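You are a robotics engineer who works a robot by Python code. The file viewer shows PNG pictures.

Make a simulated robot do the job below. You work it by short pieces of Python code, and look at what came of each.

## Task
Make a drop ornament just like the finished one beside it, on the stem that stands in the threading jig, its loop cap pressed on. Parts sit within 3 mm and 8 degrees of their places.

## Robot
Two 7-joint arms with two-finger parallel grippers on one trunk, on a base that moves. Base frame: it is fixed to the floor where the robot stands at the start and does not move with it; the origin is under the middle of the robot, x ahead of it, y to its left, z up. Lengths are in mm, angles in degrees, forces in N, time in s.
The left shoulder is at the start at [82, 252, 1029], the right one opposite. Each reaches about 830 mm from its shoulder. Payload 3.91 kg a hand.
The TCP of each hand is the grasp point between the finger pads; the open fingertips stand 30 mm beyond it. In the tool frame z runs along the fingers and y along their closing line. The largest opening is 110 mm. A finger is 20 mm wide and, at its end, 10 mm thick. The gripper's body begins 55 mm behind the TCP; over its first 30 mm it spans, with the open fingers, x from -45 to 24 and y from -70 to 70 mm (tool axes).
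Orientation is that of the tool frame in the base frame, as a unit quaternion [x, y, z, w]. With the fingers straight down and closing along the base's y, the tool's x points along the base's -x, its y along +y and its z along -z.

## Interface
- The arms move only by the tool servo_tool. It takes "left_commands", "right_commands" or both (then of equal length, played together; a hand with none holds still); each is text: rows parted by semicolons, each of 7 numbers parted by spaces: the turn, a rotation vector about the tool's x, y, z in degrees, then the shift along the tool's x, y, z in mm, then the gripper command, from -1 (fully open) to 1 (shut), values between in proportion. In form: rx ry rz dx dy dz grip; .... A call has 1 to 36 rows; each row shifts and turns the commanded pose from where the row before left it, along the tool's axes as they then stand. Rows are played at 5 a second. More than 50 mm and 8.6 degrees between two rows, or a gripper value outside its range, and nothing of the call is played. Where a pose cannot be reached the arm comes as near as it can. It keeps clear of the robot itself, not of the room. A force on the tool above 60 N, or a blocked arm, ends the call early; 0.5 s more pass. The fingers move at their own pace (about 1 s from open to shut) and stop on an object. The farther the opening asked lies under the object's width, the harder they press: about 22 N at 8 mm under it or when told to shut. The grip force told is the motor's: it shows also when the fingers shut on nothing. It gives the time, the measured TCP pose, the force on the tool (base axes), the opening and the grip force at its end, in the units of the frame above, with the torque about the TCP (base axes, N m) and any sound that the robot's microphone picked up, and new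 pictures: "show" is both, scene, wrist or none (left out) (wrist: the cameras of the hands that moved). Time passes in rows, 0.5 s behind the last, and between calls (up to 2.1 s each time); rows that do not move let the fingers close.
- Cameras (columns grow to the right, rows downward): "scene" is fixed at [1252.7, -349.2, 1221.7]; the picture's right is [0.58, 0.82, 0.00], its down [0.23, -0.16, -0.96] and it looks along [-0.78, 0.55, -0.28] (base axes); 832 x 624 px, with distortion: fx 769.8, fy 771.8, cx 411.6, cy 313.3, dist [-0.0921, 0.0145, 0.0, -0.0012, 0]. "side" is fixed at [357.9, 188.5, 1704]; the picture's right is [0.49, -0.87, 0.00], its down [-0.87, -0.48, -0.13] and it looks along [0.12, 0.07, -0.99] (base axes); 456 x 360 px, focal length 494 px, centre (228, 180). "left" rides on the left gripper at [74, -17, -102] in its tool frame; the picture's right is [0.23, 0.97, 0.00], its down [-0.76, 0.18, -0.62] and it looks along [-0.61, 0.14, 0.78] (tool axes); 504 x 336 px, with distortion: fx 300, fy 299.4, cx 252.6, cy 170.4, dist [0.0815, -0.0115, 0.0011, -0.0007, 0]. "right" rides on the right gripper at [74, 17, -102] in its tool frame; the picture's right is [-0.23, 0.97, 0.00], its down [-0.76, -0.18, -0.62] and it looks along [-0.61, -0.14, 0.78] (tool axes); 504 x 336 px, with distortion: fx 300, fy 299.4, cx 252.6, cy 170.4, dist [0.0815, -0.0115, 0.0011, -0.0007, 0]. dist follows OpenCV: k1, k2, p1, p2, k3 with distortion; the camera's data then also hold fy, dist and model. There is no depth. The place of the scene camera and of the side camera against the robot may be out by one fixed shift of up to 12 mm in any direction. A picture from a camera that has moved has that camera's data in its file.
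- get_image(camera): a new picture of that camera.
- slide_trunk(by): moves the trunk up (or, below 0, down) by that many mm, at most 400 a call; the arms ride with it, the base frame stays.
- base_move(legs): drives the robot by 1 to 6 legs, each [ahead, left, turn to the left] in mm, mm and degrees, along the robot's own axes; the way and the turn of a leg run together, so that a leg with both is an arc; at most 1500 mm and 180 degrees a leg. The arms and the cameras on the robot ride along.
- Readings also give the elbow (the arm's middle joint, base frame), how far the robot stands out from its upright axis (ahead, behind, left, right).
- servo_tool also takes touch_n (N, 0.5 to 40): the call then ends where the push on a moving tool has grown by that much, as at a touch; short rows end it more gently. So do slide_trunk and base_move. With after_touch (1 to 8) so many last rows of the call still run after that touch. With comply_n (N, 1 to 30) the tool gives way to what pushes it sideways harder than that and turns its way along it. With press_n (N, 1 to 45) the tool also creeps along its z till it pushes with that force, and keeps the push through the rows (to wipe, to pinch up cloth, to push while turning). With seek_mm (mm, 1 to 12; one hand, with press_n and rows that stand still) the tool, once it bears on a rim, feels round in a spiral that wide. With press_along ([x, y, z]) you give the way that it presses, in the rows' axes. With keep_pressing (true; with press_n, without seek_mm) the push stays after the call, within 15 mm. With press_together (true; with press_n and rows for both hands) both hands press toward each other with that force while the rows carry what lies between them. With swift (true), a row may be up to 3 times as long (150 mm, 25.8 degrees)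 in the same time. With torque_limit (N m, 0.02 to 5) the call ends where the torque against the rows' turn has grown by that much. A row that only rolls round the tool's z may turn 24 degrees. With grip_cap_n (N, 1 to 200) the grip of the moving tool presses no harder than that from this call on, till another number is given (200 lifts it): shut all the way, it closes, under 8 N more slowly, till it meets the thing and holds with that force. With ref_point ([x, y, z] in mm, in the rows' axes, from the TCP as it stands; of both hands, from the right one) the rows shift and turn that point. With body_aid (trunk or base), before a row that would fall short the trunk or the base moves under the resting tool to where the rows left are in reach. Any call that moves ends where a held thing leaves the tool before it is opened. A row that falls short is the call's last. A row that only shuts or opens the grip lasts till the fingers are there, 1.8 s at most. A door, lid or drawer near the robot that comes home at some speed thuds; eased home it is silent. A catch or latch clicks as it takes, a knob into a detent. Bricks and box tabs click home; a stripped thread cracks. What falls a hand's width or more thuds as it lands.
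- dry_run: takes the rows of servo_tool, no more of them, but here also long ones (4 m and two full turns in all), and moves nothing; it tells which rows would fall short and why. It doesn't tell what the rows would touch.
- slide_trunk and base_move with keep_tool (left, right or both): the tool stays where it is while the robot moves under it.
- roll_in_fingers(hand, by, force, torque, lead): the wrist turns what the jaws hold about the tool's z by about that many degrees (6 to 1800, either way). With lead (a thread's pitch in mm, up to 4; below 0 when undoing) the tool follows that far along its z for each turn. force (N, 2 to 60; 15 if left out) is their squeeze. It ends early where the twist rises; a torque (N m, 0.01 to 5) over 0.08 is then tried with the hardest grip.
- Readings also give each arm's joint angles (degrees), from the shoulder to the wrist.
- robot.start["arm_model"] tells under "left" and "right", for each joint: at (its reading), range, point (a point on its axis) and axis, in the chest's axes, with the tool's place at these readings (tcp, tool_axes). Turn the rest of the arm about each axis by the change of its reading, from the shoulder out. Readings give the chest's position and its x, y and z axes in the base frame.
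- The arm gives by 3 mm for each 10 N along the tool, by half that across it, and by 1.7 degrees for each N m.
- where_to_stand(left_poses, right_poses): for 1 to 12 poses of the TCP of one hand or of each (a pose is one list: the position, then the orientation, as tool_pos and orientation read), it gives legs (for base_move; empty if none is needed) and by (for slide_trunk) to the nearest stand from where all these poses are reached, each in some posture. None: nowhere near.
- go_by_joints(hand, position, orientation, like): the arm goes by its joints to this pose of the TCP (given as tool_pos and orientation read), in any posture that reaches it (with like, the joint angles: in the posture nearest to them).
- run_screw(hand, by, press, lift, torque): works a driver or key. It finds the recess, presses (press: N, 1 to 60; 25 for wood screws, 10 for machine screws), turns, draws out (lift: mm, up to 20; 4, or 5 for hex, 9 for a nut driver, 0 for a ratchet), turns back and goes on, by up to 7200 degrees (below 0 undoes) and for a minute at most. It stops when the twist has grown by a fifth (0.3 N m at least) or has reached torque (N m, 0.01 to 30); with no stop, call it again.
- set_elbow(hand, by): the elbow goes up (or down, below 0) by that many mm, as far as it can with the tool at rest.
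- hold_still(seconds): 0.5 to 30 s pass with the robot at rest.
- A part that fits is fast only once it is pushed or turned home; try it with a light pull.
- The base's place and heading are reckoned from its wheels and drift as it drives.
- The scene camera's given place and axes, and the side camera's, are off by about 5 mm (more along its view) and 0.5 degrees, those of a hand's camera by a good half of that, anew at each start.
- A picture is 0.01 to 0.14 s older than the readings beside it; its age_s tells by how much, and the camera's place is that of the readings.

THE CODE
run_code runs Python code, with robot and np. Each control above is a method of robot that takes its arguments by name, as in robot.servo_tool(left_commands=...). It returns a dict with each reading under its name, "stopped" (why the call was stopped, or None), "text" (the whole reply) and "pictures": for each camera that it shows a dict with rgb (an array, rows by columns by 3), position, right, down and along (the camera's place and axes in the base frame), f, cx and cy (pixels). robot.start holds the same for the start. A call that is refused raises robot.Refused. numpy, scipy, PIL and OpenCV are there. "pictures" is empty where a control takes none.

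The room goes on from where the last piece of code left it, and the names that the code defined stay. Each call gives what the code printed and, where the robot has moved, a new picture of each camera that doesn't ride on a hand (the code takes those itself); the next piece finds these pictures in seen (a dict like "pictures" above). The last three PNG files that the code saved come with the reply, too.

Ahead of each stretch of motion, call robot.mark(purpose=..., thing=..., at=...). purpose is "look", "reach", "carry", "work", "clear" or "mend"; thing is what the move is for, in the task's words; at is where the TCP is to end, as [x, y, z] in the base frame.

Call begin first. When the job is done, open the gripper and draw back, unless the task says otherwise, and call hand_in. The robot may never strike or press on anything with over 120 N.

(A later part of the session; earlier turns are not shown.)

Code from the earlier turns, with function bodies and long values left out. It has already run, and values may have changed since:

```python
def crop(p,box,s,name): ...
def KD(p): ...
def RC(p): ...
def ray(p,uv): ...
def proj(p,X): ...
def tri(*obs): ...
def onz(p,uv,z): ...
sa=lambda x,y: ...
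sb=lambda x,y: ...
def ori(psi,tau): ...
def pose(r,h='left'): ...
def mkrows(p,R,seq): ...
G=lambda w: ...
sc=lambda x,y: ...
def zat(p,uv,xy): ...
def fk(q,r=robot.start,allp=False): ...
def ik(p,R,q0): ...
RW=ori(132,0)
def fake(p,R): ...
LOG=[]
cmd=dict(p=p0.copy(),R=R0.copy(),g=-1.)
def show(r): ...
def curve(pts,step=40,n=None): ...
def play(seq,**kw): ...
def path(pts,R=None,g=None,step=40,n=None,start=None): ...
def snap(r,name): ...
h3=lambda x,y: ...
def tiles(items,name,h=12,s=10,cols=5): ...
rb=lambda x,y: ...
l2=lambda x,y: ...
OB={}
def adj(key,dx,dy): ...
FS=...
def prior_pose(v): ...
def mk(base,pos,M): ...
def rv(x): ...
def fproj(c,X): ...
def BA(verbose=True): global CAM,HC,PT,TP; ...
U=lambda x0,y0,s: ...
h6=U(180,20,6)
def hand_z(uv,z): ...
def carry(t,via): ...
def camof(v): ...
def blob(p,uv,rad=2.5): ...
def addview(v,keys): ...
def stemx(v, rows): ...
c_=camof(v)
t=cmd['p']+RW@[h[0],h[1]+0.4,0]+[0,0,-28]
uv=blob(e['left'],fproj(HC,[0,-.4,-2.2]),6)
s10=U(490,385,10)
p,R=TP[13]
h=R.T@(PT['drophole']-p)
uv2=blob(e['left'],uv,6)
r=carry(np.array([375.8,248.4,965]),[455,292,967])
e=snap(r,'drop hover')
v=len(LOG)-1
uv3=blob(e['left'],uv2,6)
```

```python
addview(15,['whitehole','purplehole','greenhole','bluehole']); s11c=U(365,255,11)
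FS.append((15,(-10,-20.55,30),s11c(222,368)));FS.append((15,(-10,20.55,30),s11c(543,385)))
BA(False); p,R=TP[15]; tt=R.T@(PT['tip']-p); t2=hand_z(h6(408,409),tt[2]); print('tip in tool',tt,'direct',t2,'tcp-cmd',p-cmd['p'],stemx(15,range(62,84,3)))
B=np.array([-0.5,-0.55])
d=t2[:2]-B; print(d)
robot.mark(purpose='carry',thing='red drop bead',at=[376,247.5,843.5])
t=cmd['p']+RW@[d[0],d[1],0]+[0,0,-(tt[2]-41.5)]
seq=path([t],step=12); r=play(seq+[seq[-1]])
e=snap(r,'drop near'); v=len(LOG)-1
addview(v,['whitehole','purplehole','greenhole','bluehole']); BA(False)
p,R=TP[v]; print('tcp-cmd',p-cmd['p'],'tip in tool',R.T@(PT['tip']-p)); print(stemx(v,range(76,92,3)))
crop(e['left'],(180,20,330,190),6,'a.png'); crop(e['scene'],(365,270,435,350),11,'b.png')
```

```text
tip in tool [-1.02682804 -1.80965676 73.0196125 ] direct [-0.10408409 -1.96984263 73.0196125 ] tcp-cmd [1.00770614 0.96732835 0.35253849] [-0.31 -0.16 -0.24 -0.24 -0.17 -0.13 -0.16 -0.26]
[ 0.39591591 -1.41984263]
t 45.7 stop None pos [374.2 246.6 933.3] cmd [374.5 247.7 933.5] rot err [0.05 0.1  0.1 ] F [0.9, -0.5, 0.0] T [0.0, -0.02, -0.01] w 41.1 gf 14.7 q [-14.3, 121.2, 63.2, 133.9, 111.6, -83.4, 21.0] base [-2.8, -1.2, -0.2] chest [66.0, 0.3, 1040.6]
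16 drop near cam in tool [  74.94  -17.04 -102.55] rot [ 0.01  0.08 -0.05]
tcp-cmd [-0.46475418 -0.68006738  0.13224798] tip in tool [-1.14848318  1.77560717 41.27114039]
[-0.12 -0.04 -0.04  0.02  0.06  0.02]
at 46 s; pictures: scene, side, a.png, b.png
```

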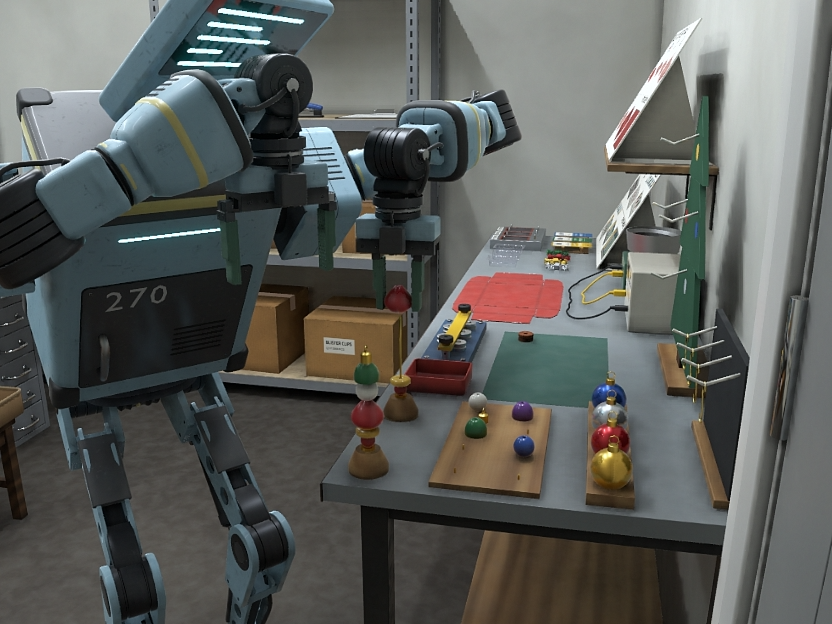

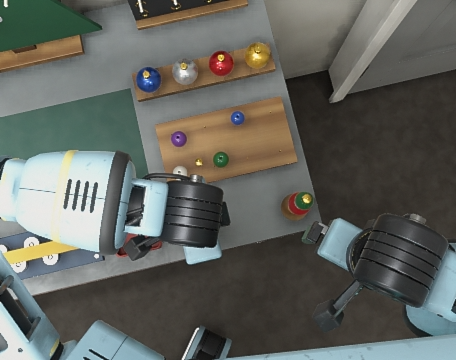

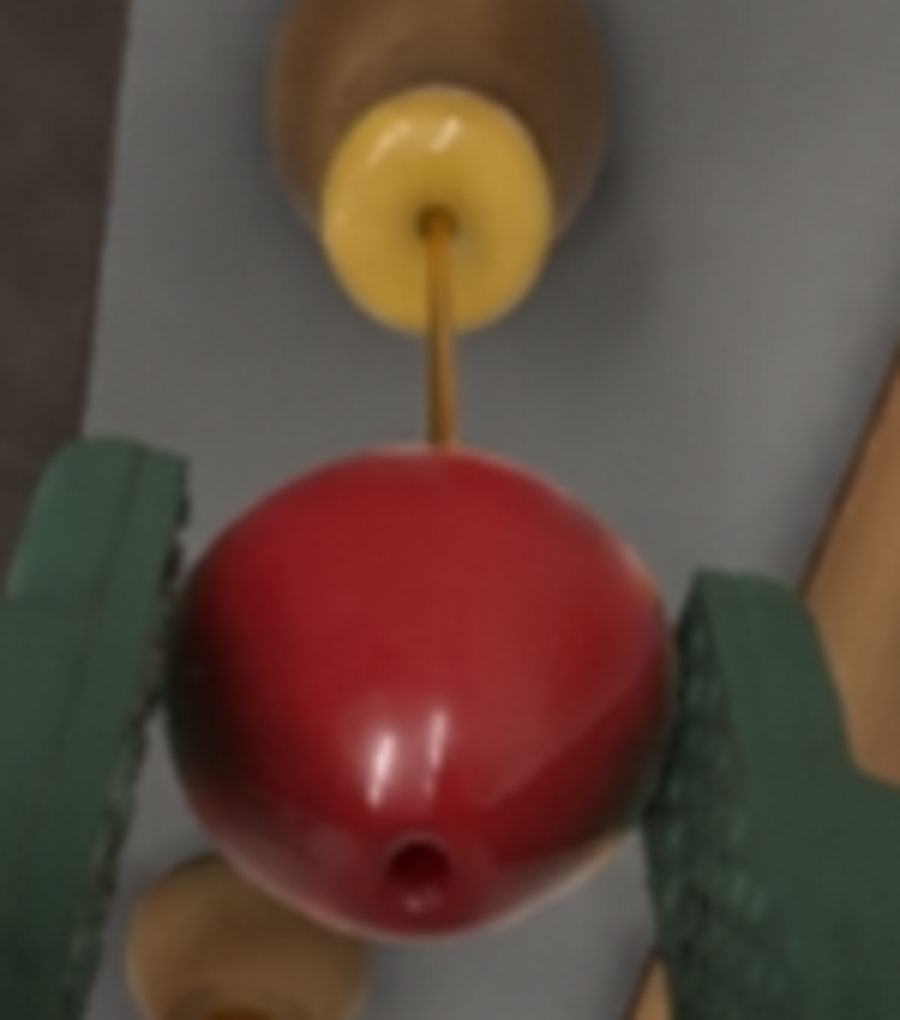

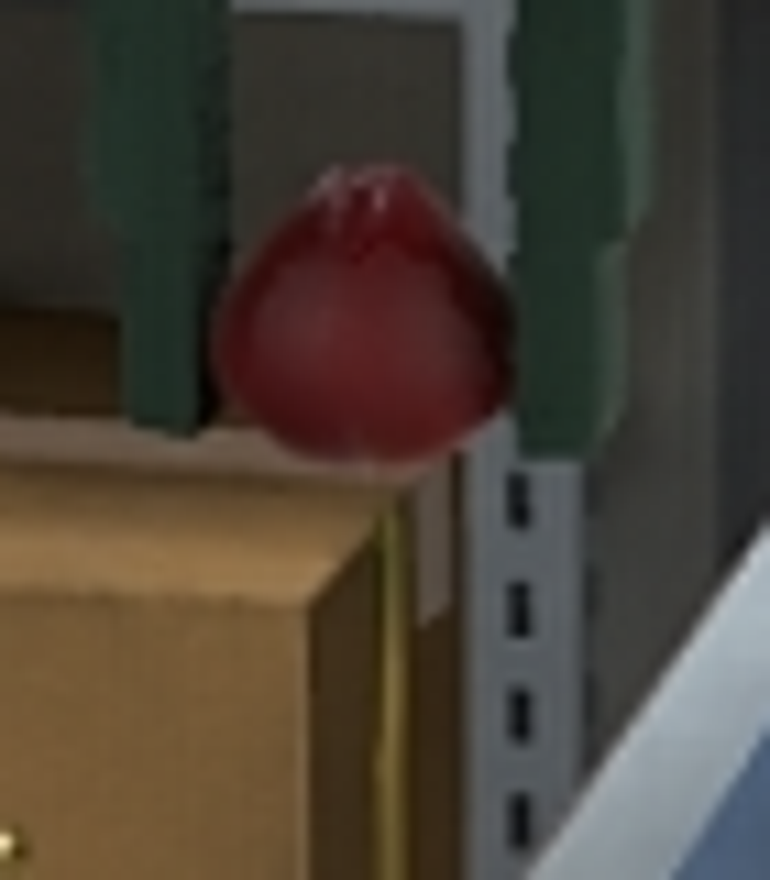

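```python
p,R=TP[15]; TIP=p+R@hand_z(h6(408,410),(R.T@(PT['tip']-p))[2]); print(TIP,PT['tip'])
dT=TIP-PT['tip']
p,R=TP[16]; tt=R.T@(TIP-p); d=tt[:2]-B; print(tt,d)
robot.mark(purpose='carry',thing='red drop bead',at=[376,247.5,843.5])
t=cmd['p']+RW@[d[0],d[1]*.85,0]+[0,0,-2.0]
seq=path([t],n=2); r=play(seq+[seq[-1]])
e=snap(r,'drop near2'); v=len(LOG)-1
addview(v,['whitehole','purplehole','greenhole','bluehole']); BA(False)
p,R=TP[v]; print('tcp-cmd',p-cmd['p'],'tip in tool',R.T@(PT['tip']+dT-p)); print(stemx(v,range(76,92,3)))
crop(e['left'],(180,20,330,190),6,'a.png'); crop(e['scene'],(365,270,435,350),11,'b.png')
for i,e_ in enumerate(LOG):
    print(i,e_['name'],(RW.T@(fk(e_['r']['left_joint angles'],e_['r'])[0]-e_['cmd'])).round(1),(RW.T@(TP[i][0]-e_['cmd'])).round(1) if i in TP else '', e_['r']['chest position'])
```

```text
[375.39024572 247.92920656 892.33966031] [376.04059292 247.41408529 892.33850286]
[-0.33037663  1.63775063 41.27113196] [0.16962337 2.18775063]
t 46.5 stop None pos [375.7 248.6 931.9] cmd [375.7 249.1 931.5] rot err [0.05 0.1  0.1 ] F [-0.6, 0.3, -0.8] T [-0.01, 0.0, 0.0] w 41.1 gf 15.0 q [-14.6, 121.0, 62.9, 133.9, 111.1, -83.2, 20.8] base [-2.8, -1.2, -0.2] chest [66.0, 0.3, 1040.6]
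17 drop near2 cam in tool [  74.7   -19.01 -102.75] rot [ 0.03  0.13 -0.06]
tcp-cmd [-1.14357361 -0.90869602  0.47064271] tip in tool [-0.80385699  0.53678854 39.56164719]
[-0.15 -0.58 -0.52 -0.38 -0.41 -0.28]
0 way1 [-0.5 -1.2 -0.9] [-0.1 -1.6 -0.7] [66.4, -0.3, 1040.5]
1 over sred [ 0.1 -1.1 -1. ] [-0.4 -1.1 -0.3] [65.8, 0.1, 1041.0]
2 at sred [ 0.8 -0.2  0.1] [ 0.2 -0.8  0.1] [65.7, 0.2, 1041.0]
3 grip sred [ 0.6 -0.1 -0.5]  [65.8, 0.2, 1040.9]
4 sred hover [-0.4 -1.6  0.8] [-0.6 -1.3  0.6] [65.9, -0.6, 1040.1]
5 sred down [-1.  -0.3 -0.2]  [65.9, -0.6, 1040.3]
6 at yellow [ 1.1 -0.2 -0.4]  [65.1, 1.2, 1040.6]
7 at yellow 2 [ 0.8 -0.3 -0.4] [-0.3 -1.  -1.7] [65.0, 1.2, 1040.6]
8 grip yellow [ 1.2 -0.   0.7]  [65.2, 1.2, 1040.6]
9 yellow hover [-0.1  0.  -0.6] [-0.6 -0.2 -1. ] [66.1, 0.3, 1040.2]
10 yellow near [ 0.   0.9 -0.5] [-0.5  0.5 -0.3] [66.2, 0.3, 1040.2]
11 yellow down [ 1.  -0.6  0.7]  [66.2, 0.3, 1039.8]
12 over drop [-0.8 -0.2  0.5] [-1.8 -0.6  0.5] [66.0, 0.3, 1040.4]
13 at drop [ 0.3 -0.6  1.5] [-0.6 -0.4  1.3] [66.1, 0.3, 1040.4]
14 grip drop [-0.5  0.4  1.3]  [66.1, 0.3, 1040.4]
15 drop hover [ 0.7  1.6 -0.3] [ 0.   1.5 -0.4] [66.0, 0.3, 1040.6]
16 drop near [ 0.3 -0.4 -0.5] [-0.2 -0.7 -0.2] [66.0, 0.3, 1040.6]
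17 drop near2 [ 0.4 -0.8  0.3] [ 0.1 -1.5 -0.5] [66.0, 0.3, 1040.6]
at 46 s; pictures: scene, side, a.png, b.png
```

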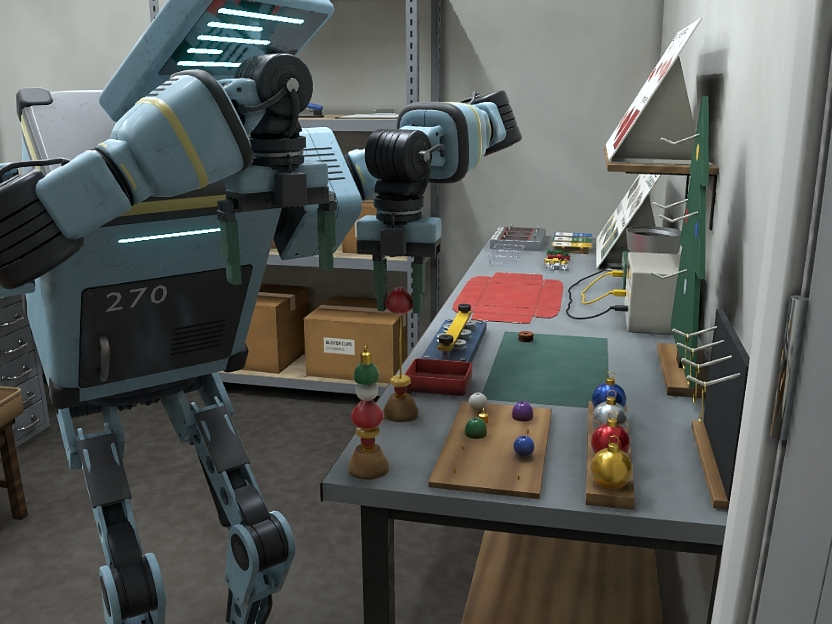

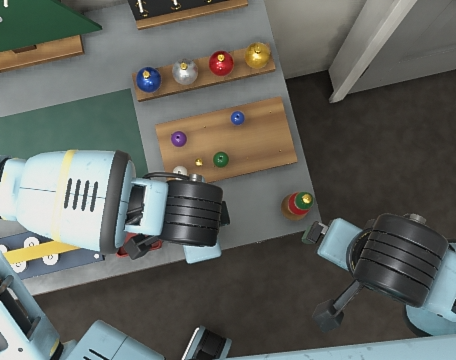

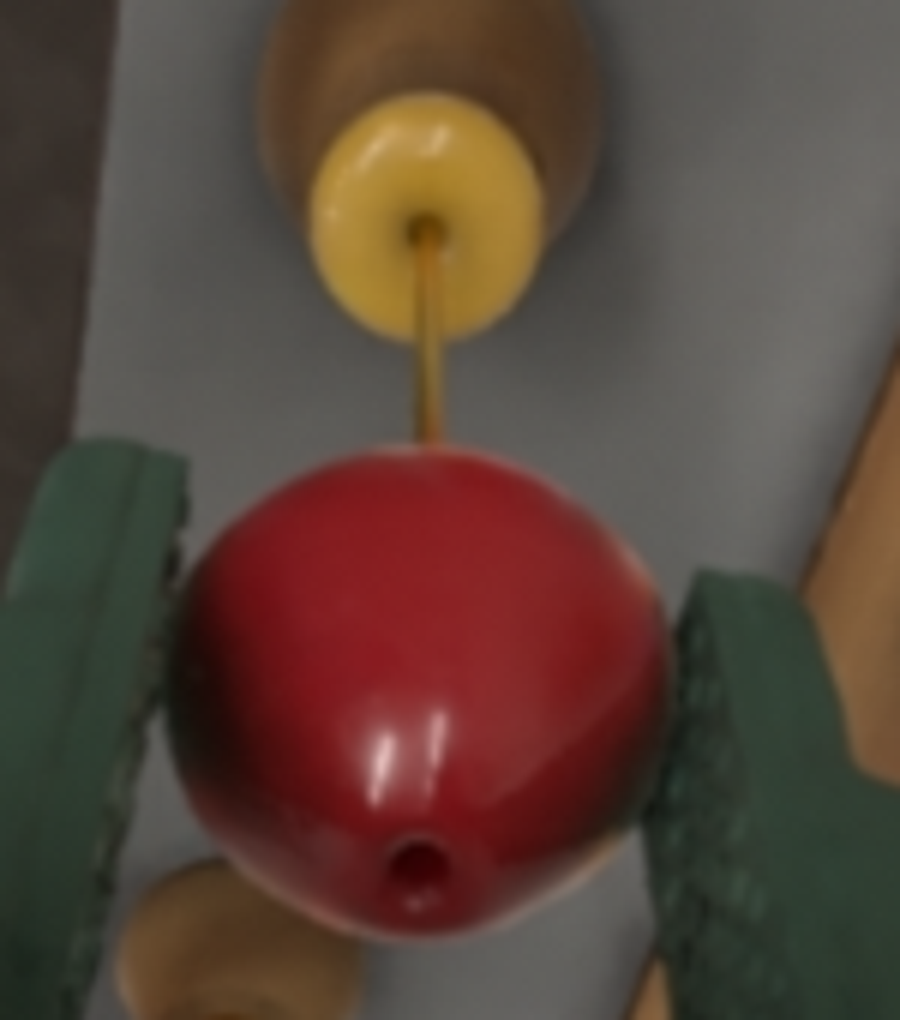

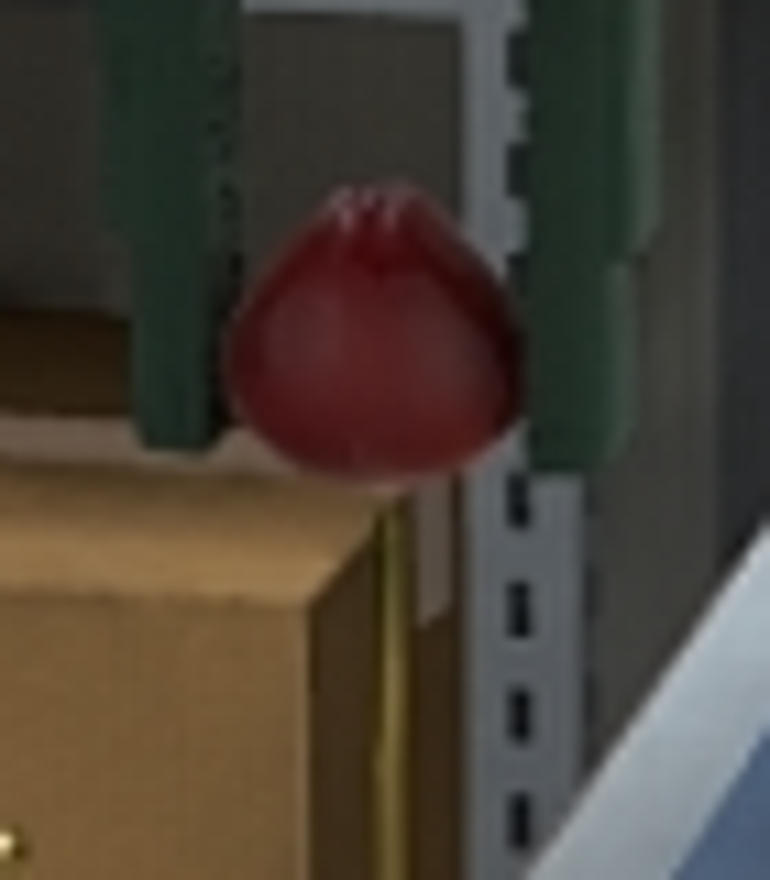

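```python
robot.mark(purpose='carry',thing='red drop bead',at=[376,247.5,843.5])
c=cmd['p'].copy(); d=RW@[-0.2,0.65,0]; g=cmd['g']
seq=[(c+d+[0,0,-z],RW,g) for z in [1,2.5,4,6,8,11,14,18,22]]
r=play(seq,touch_n=3)
e=snap(r,'drop in'); v=len(LOG)-1
addview(v,['whitehole','purplehole','greenhole','bluehole']); BA(False)
p,R=TP[v]; print('tcp-cmd',RW.T@(p-cmd['p']),'tip in tool',R.T@(PT['tip']+dT-p)); print(stemx(v,range(87,92,2)))
crop(e['left'],(180,20,330,190),6,'a.png'); crop(e['scene'],(360,285,445,425),7,'b.png')
```

```text
t 48.8 stop None pos [376.7 249.1 909.5] cmd [376.4 249.4 909.5] rot err [0.05 0.1  0.1 ] F [0.1, 0.0, 0.3] T [-0.02, 0.01, 0.01] w 41.1 gf 15.2 q [-17.8, 120.6, 62.3, 134.7, 107.5, -81.6, 21.6] base [-2.8, -1.2, -0.2] chest [66.3, 0.4, 1039.8]
18 drop in cam in tool [  74.31  -18.43 -102.85] rot [-0.03  0.13 -0.03]
tcp-cmd [-0.19447593 -0.40583201 -0.48293286] tip in tool [-0.31718651 -1.209743   17.5671177 ]
[-0.05 -0.07 -0.22]
at 49 s; pictures: scene, side, a.png, b.png
```

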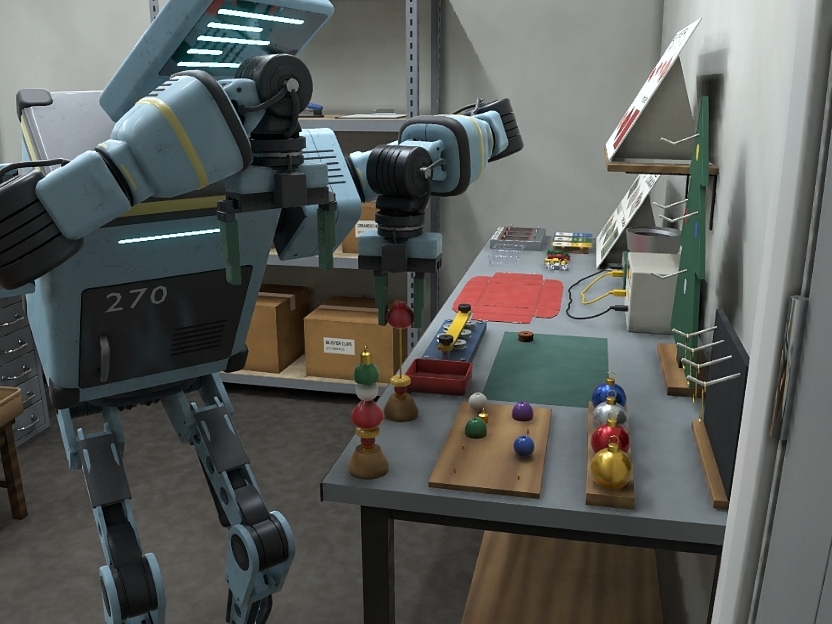

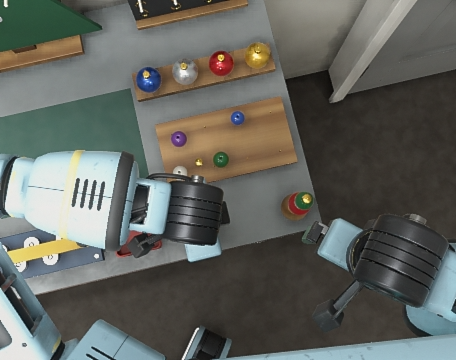

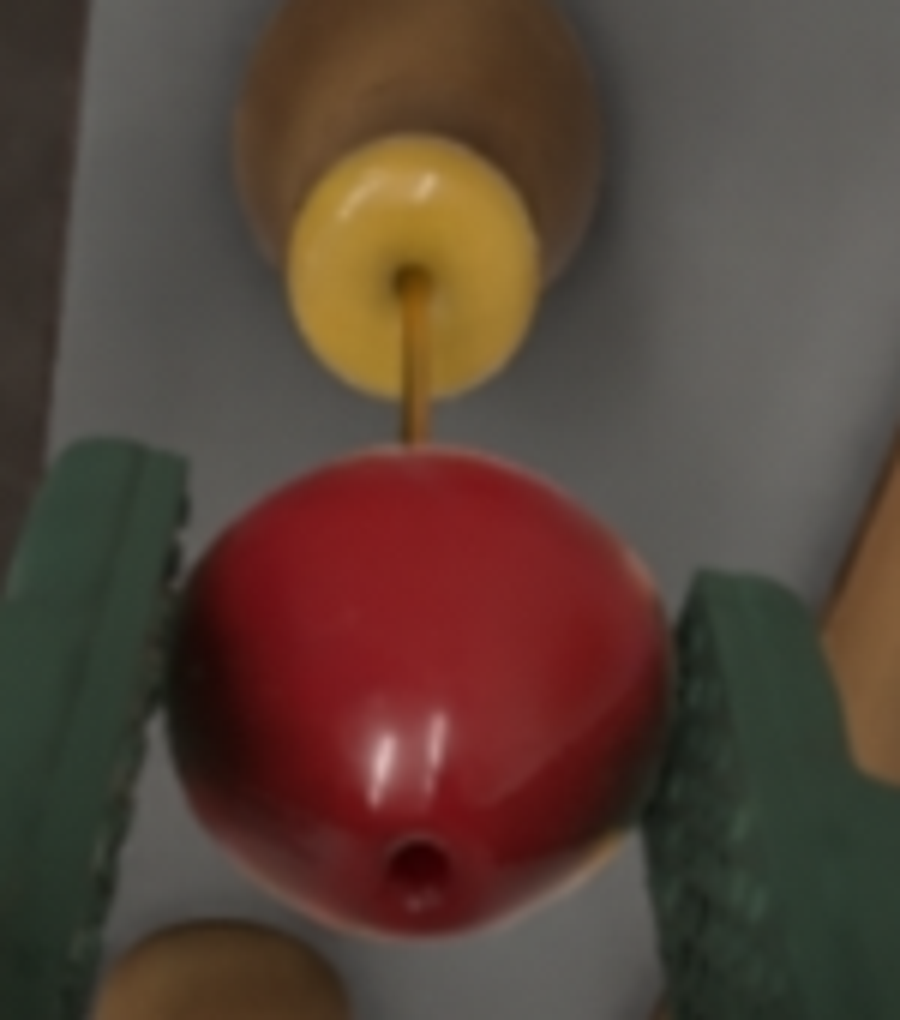

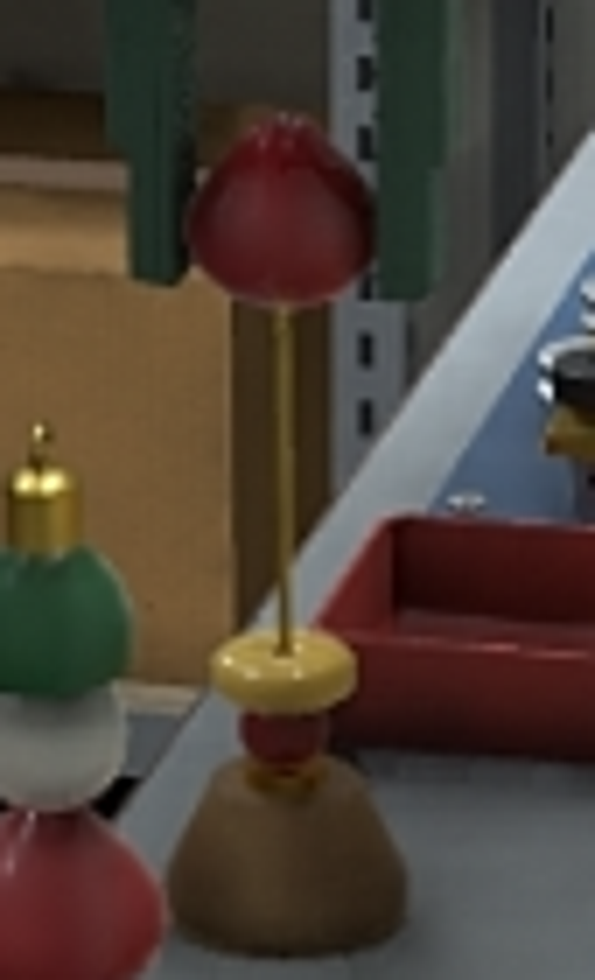

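```python
robot.mark(purpose='carry',thing='red drop bead',at=[376,247.5,843.5])
c=cmd['p'].copy(); g=cmd['g']
seq=[(c+RW@[-0.4*u,-0.7*min(1,3*u),0]+[0,0,-66.5*u],RW,g) for u in np.linspace(0,1,15)[1:]]
r=play(seq,touch_n=4)
e=snap(r,'drop down'); crop(e['left'],(160,40,350,240),4,'a.png'); crop(e['scene'],(360,295,445,425),7,'b.png')
```

```text
t 52.0 stop None pos [377.1 248.5 842.1] cmd [376.1 248.6 843. ] rot err [0.05 0.1  0.1 ] F [-0.7, 0.0, 0.3] T [0.04, -0.01, 0.03] w 41.1 gf 14.3 q [-24.7, 121.7, 55.7, 136.3, 96.1, -73.9, 24.4] base [-2.8, -1.2, -0.2] chest [66.2, 0.3, 1039.9]
19 drop down cam in tool [  74.55  -16.46 -102.95] rot [ 0.01  0.1  -0.  ]
at 52 s; pictures: scene, side, a.png, b.png
```

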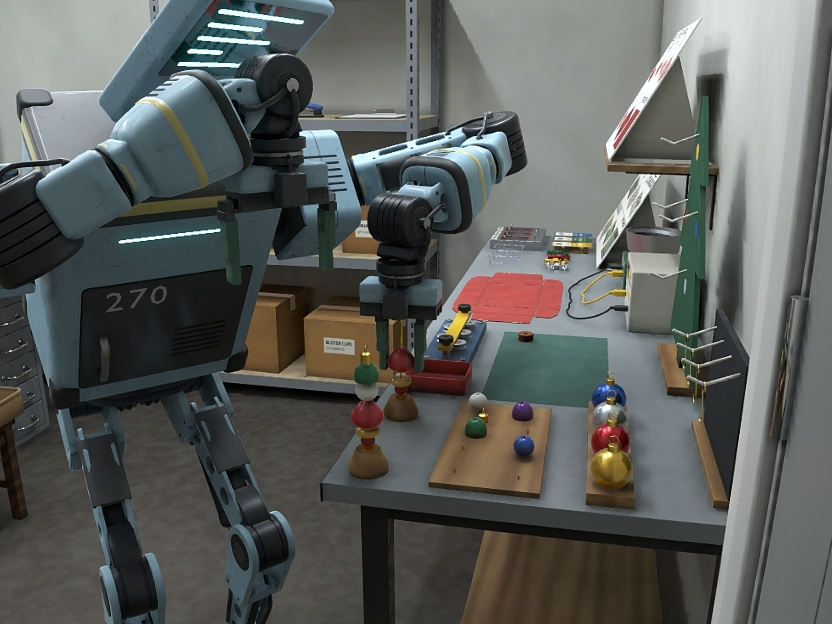

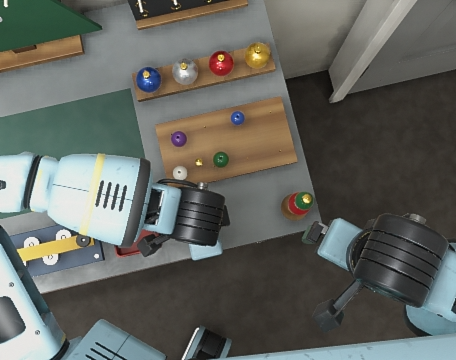

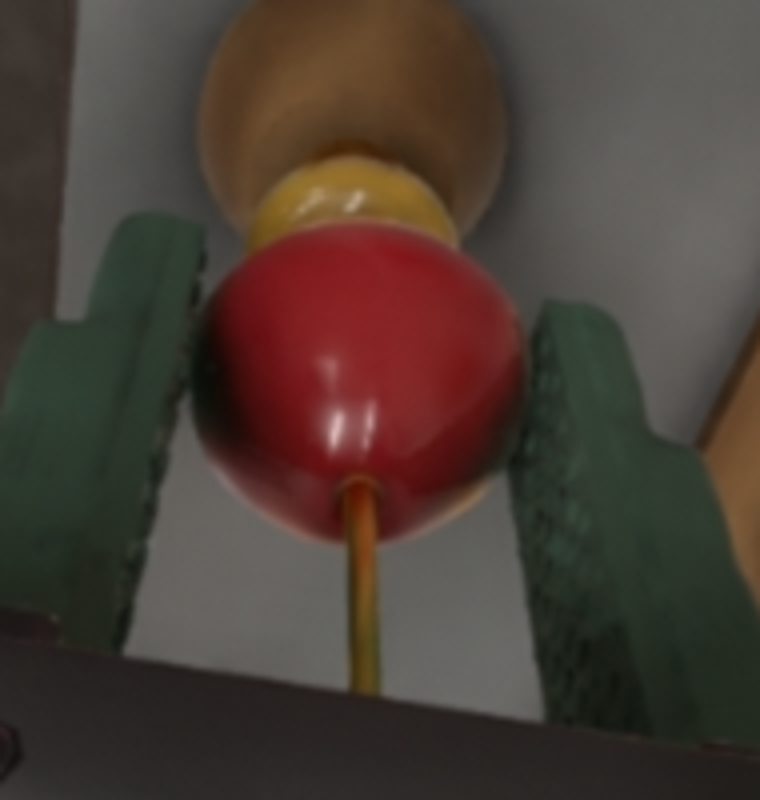

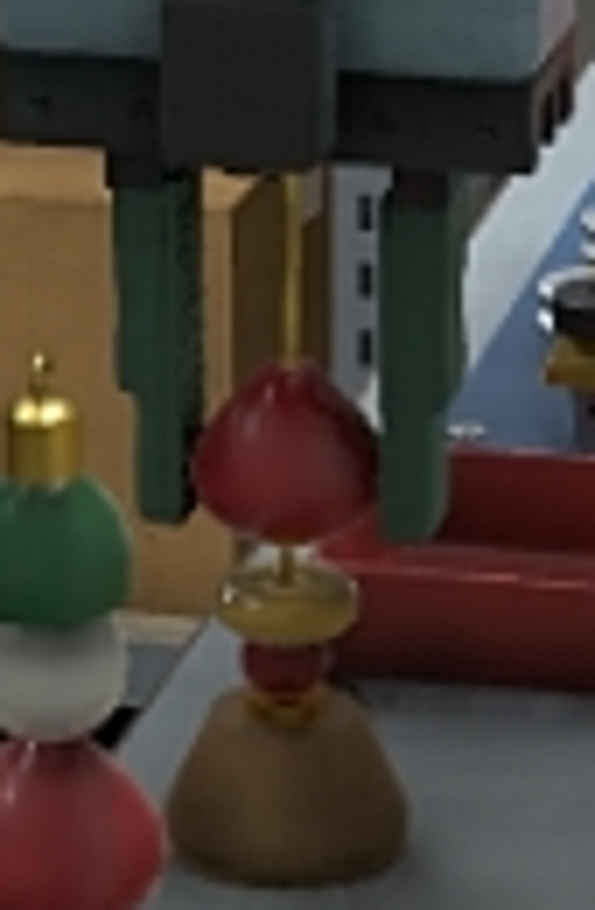

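```python
robot.mark(purpose='clear',thing='red drop bead',at=[376,248,880])
c=cmd['p'].copy()
r=play([(c,RW,G(46)),(c,RW,G(56)),(c,RW,G(56)),(c+[0,0,5],RW,G(56)),(c+[0,0,18],RW,G(56)),(c+[0,0,37],RW,G(56))])
robot.mark(purpose='reach',thing='white bead',at=[442.9,340.2,781])
OFF=np.array([-0.2,-0.6,0])
t=np.array([442.9,340.2,781])-OFF
seq=path([c+[0,0,105],[410,294,950],t+[0,0,150],t+[0,0,8]],g=G(56),step=40)+[(t+[0,0,3],RW,0),(t,RW,0)]
seq=[(q,Q,G(56) if i<5 else G(44)) for i,(q,Q,_) in enumerate(seq)]
print(np.array([s[0] for s in seq]).round())
r=play(seq)
e=snap(r,'at white'); v=len(LOG)-1; crop(e['left'],(170,70,340,200),6,'a.png'); crop(e['scene'],(370,305,520,425),7,'b.png')
uv=blob(e['left'],fproj(HC,[0,-.4,8.6]),8); print(uv,hand_z(uv,8.6))
```

```text
t 54.1 stop None pos [374.5 249.4 880.8] cmd [376.1 248.6 880. ] rot err [-0.1   0.05  0.1 ] F [0.4, 0.2, 0.0] T [0.0, 0.02, 0.0] w 55.7 gf 0.0 q [-21.2, 120.5, 59.9, 136.2, 102.3, -78.5, 23.0] base [-2.8, -1.2, -0.2] chest [66.0, 0.3, 1040.5]
[[376. 249. 886.]
 [376. 249. 903.]
 [377. 250. 927.]
 [389. 266. 948.]
 [410. 295. 947.]
 [431. 324. 936.]
 [441. 338. 903.]
 [443. 340. 868.]
 [443. 341. 837.]
 [443. 341. 812.]
 [443. 341. 795.]
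 [443. 341. 789.]
 [443. 341. 784.]
 [443. 341. 781.]]
t 57.2 stop None pos [441.7 340.4 779.6] cmd [443.1 340.8 781. ] rot err [-0.1   0.05  0.1 ] F [0.1, 0.0, 0.2] T [0.0, 0.02, 0.02] w 43.8 gf 0.1 q [-32.0, 114.5, 50.3, 119.5, 89.9, -69.8, 2.8] base [-2.8, -1.2, -0.2] chest [66.1, 0.2, 1040.4]
20 at white cam in tool [  74.04  -18.53 -103.63] rot [ 0.01 -0.05 -0.01]
(np.float64(250.6470402158465), np.float64(150.6885184432008)) [-2.45634195  0.64522155  8.6       ]
at 57 s; pictures: scene, side, a.png, b.png
```

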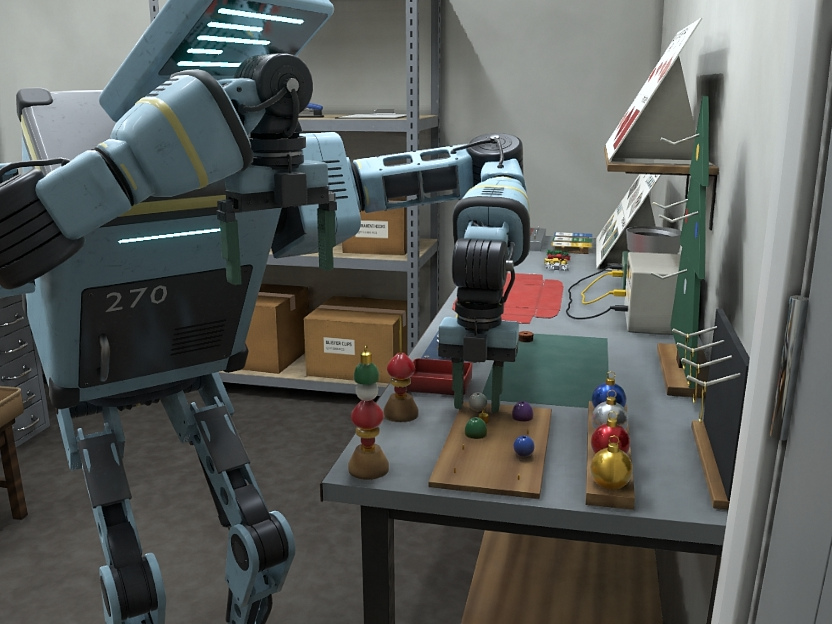

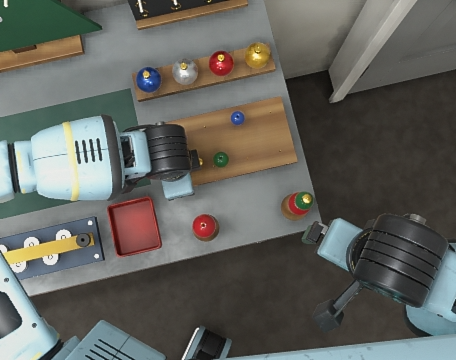

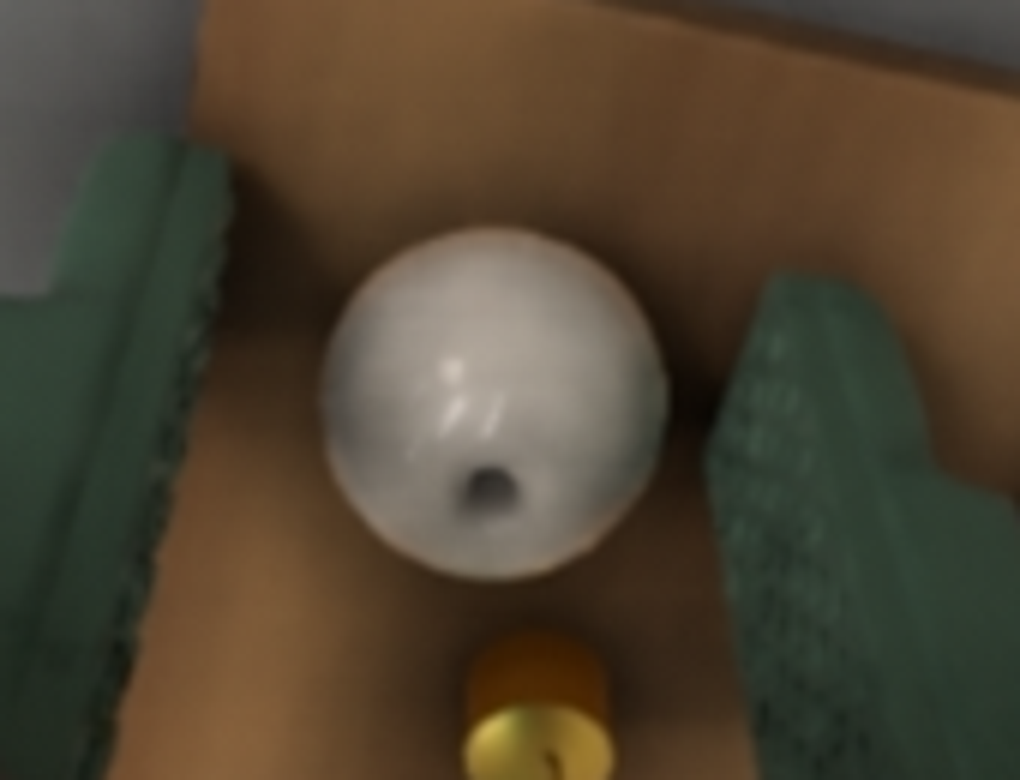

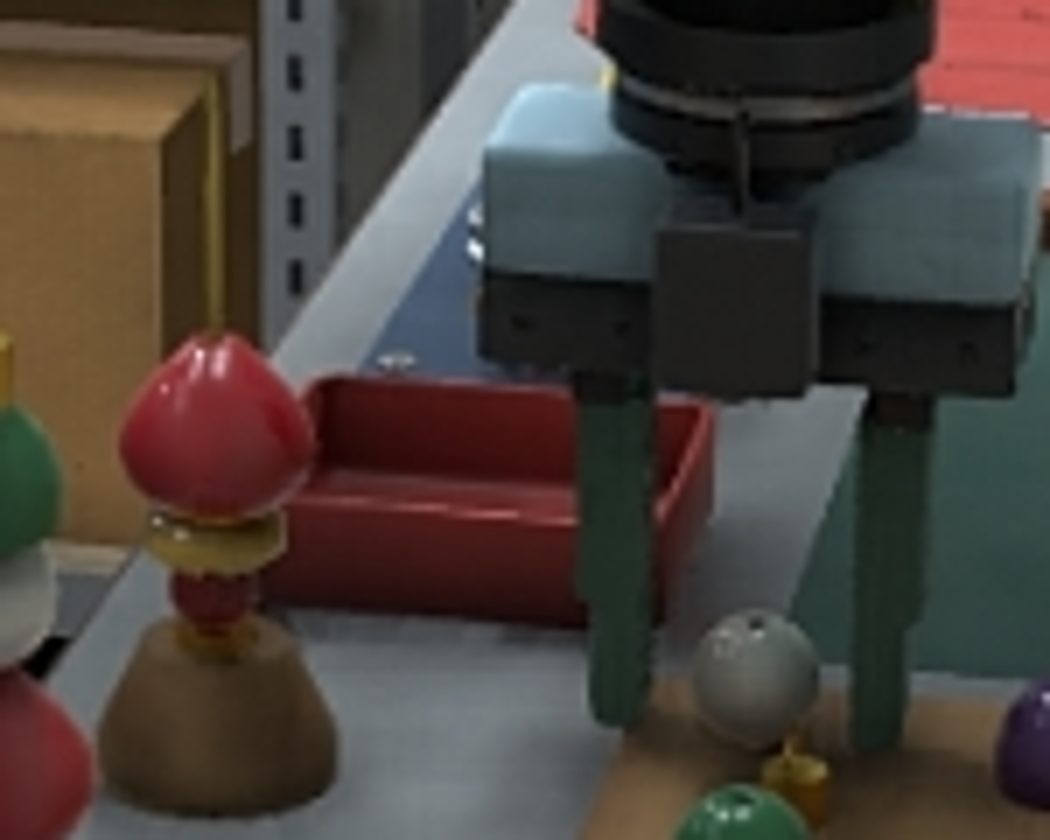

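```python
h6b=U(170,70,6); OB[20,'whitehole']=uv; OB[20,'white']=h6b(495,403)
robot.mark(purpose='reach',thing='white bead',at=[442.9,340.2,781])
c=cmd['p']+RW@[-1.0,0.7,0]
r=play([(c,RW,G(w)) for w in (40,34,28,18,18,18)]); print([l for l in r['text'].split('\n') if 'mean' in l])
e=snap(r,'grip white'); crop(e['left'],(170,70,340,220),6,'a.png'); crop(e['scene'],(440,370,520,435),10,'b.png')
uv2=blob(e['left'],uv,7); OB[21,'whitehole']=uv2
BA(False); p,R=TP[21]; h=R.T@(PT['whitehole']-p); hc_=R.T@(PT['white']-p); print(h,hc_,p-cmd['p'],uv2,hand_z(uv2,h[2]))
```

```text
t 58.7 stop None pos [442.5 340.4 779.6] cmd [444.3 340.5 781. ] rot err [-0.1   0.05  0.1 ] F [-0.4, 0.7, -0.5] T [0.03, -0.01, 0.01] w 27.0 gf 14.7 q [-32.0, 114.8, 50.3, 119.1, 90.1, -69.7, 2.5] base [-2.8, -1.2, -0.2] chest [66.1, 0.3, 1040.4]
['left_mean force: [0.03, 0.22, -0.09]', 'right_mean force: [0.06, 0.11, -0.05]']
21 grip white cam in tool [  73.37  -16.3  -101.43] rot [ 0.09  0.02 -0.03]
[ 0.02100303 -0.90181854  6.72280786] [ 0.24227054 -0.5236763  18.57550291] [-0.71112017  0.09085014 -1.42214096] (np.float64(248.36984188200694), np.float64(147.87931014137612)) [ 0.0917557  -0.93852943  6.72280786]
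at 59 s; pictures: scene, side, a.png, b.png
```

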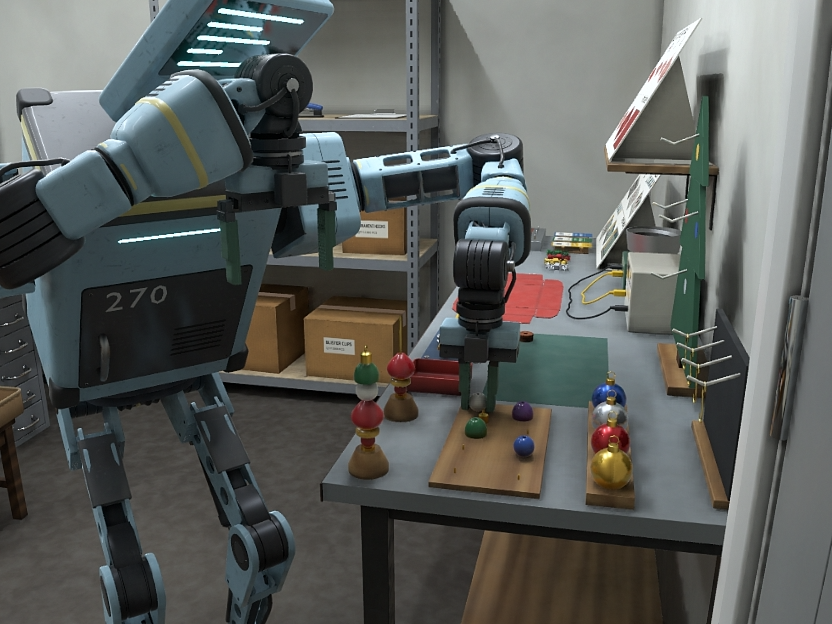

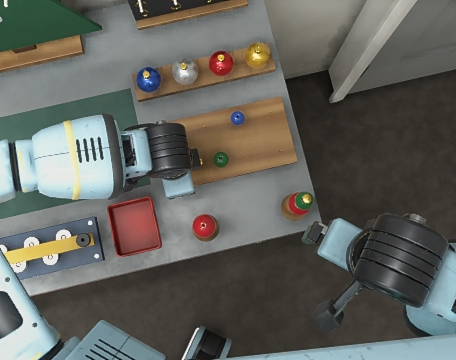

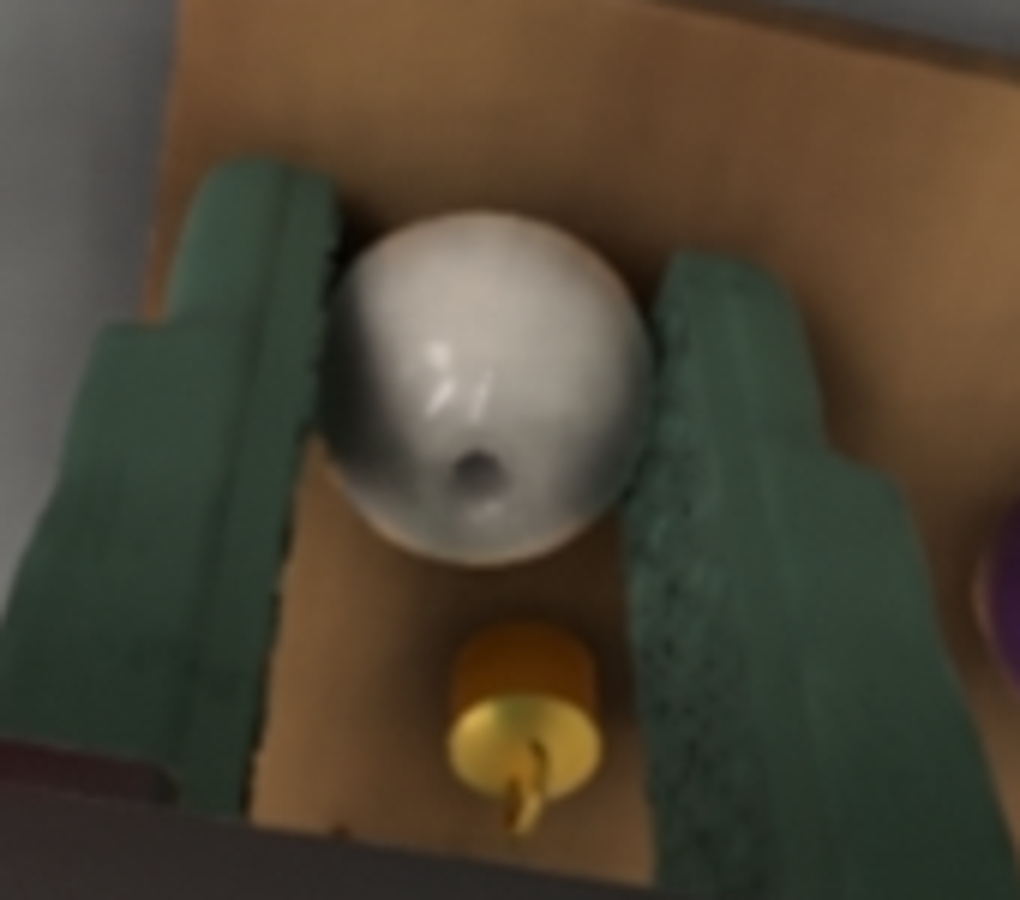

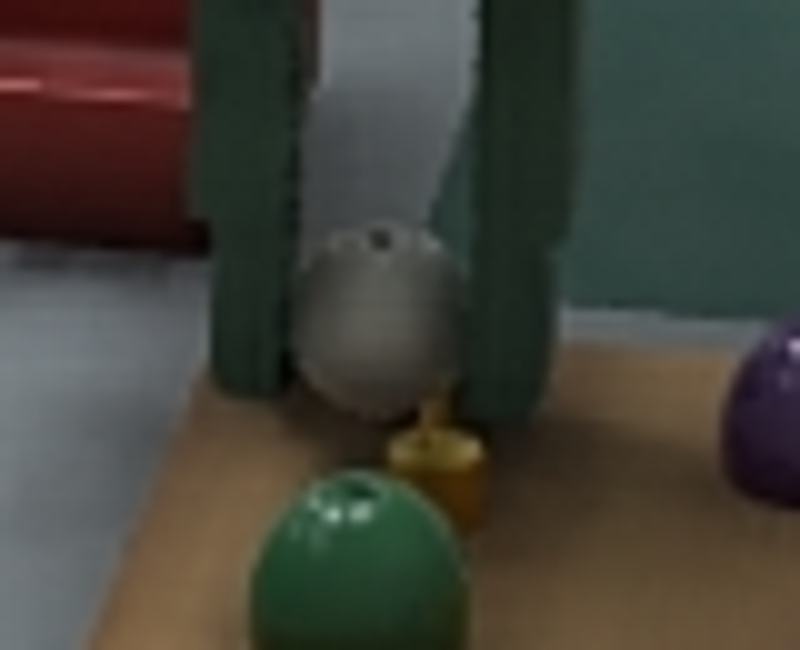

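```python
robot.mark(purpose='carry',thing='white bead',at=[376,247.5,949])
def carry2(t):
    c=cmd['p'].copy(); t=np.array(t,float)
    seq=[(c+[0,0,z],RW,cmd['g']) for z in (2,6,12)]+path([c+[0,0,100],np.r_[c[:2]*.65+t[:2]*.35,t[2]+4],t],start=c+[0,0,12],step=40)
    return play(seq+[seq[-1]])
r=carry2([376.3,248.2,949])
e=snap(r,'white hover'); v=len(LOG)-1; crop(e['left'],(180,20,330,190),6,'a.png'); crop(e['scene'],(365,265,435,345),11,'b.png')
uv3=blob(e['left'],uv2,7); print(uv3,hand_z(uv3,h[2]))
addview(v,['purplehole','greenhole','bluehole']); BA(False)
p,R=TP[v]; print('tcp-cmd',RW.T@(p-cmd['p']),'tip in tool',R.T@(PT['tip']+dT-p),(fproj(CAM[v],PT['tip']+dT)-[179.5,19.5])*6); print(stemx(v,range(90,99,2)))
```

```text
t 61.6 stop None pos [375.9 247.4 948.3] cmd [376.3 248.2 949. ] rot err [-0.1   0.05  0.1 ] F [-0.3, 0.8, 0.3] T [-0.03, -0.01, 0.01] w 27.0 gf 14.4 q [-12.6, 121.5, 64.1, 132.4, 113.9, -84.9, 19.9] base [-2.8, -1.2, -0.2] chest [66.2, 0.4, 1039.7]
22 white hover cam in tool [  72.25  -16.1  -101.73] rot [ 0.1  -0.   -0.13]
(np.float64(248.041774817875), np.float64(148.12452296505936)) [-0.07156154 -1.0532537   6.72280786]
tcp-cmd [-0.96532042  0.15585888  0.76055528] tip in tool [ 1.3216781  -0.95769828 55.81660407] [419.92201691 471.01974066]
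[0.57 0.53 0.49 0.49 0.48]
at 62 s; pictures: scene, side, a.png, b.png
```

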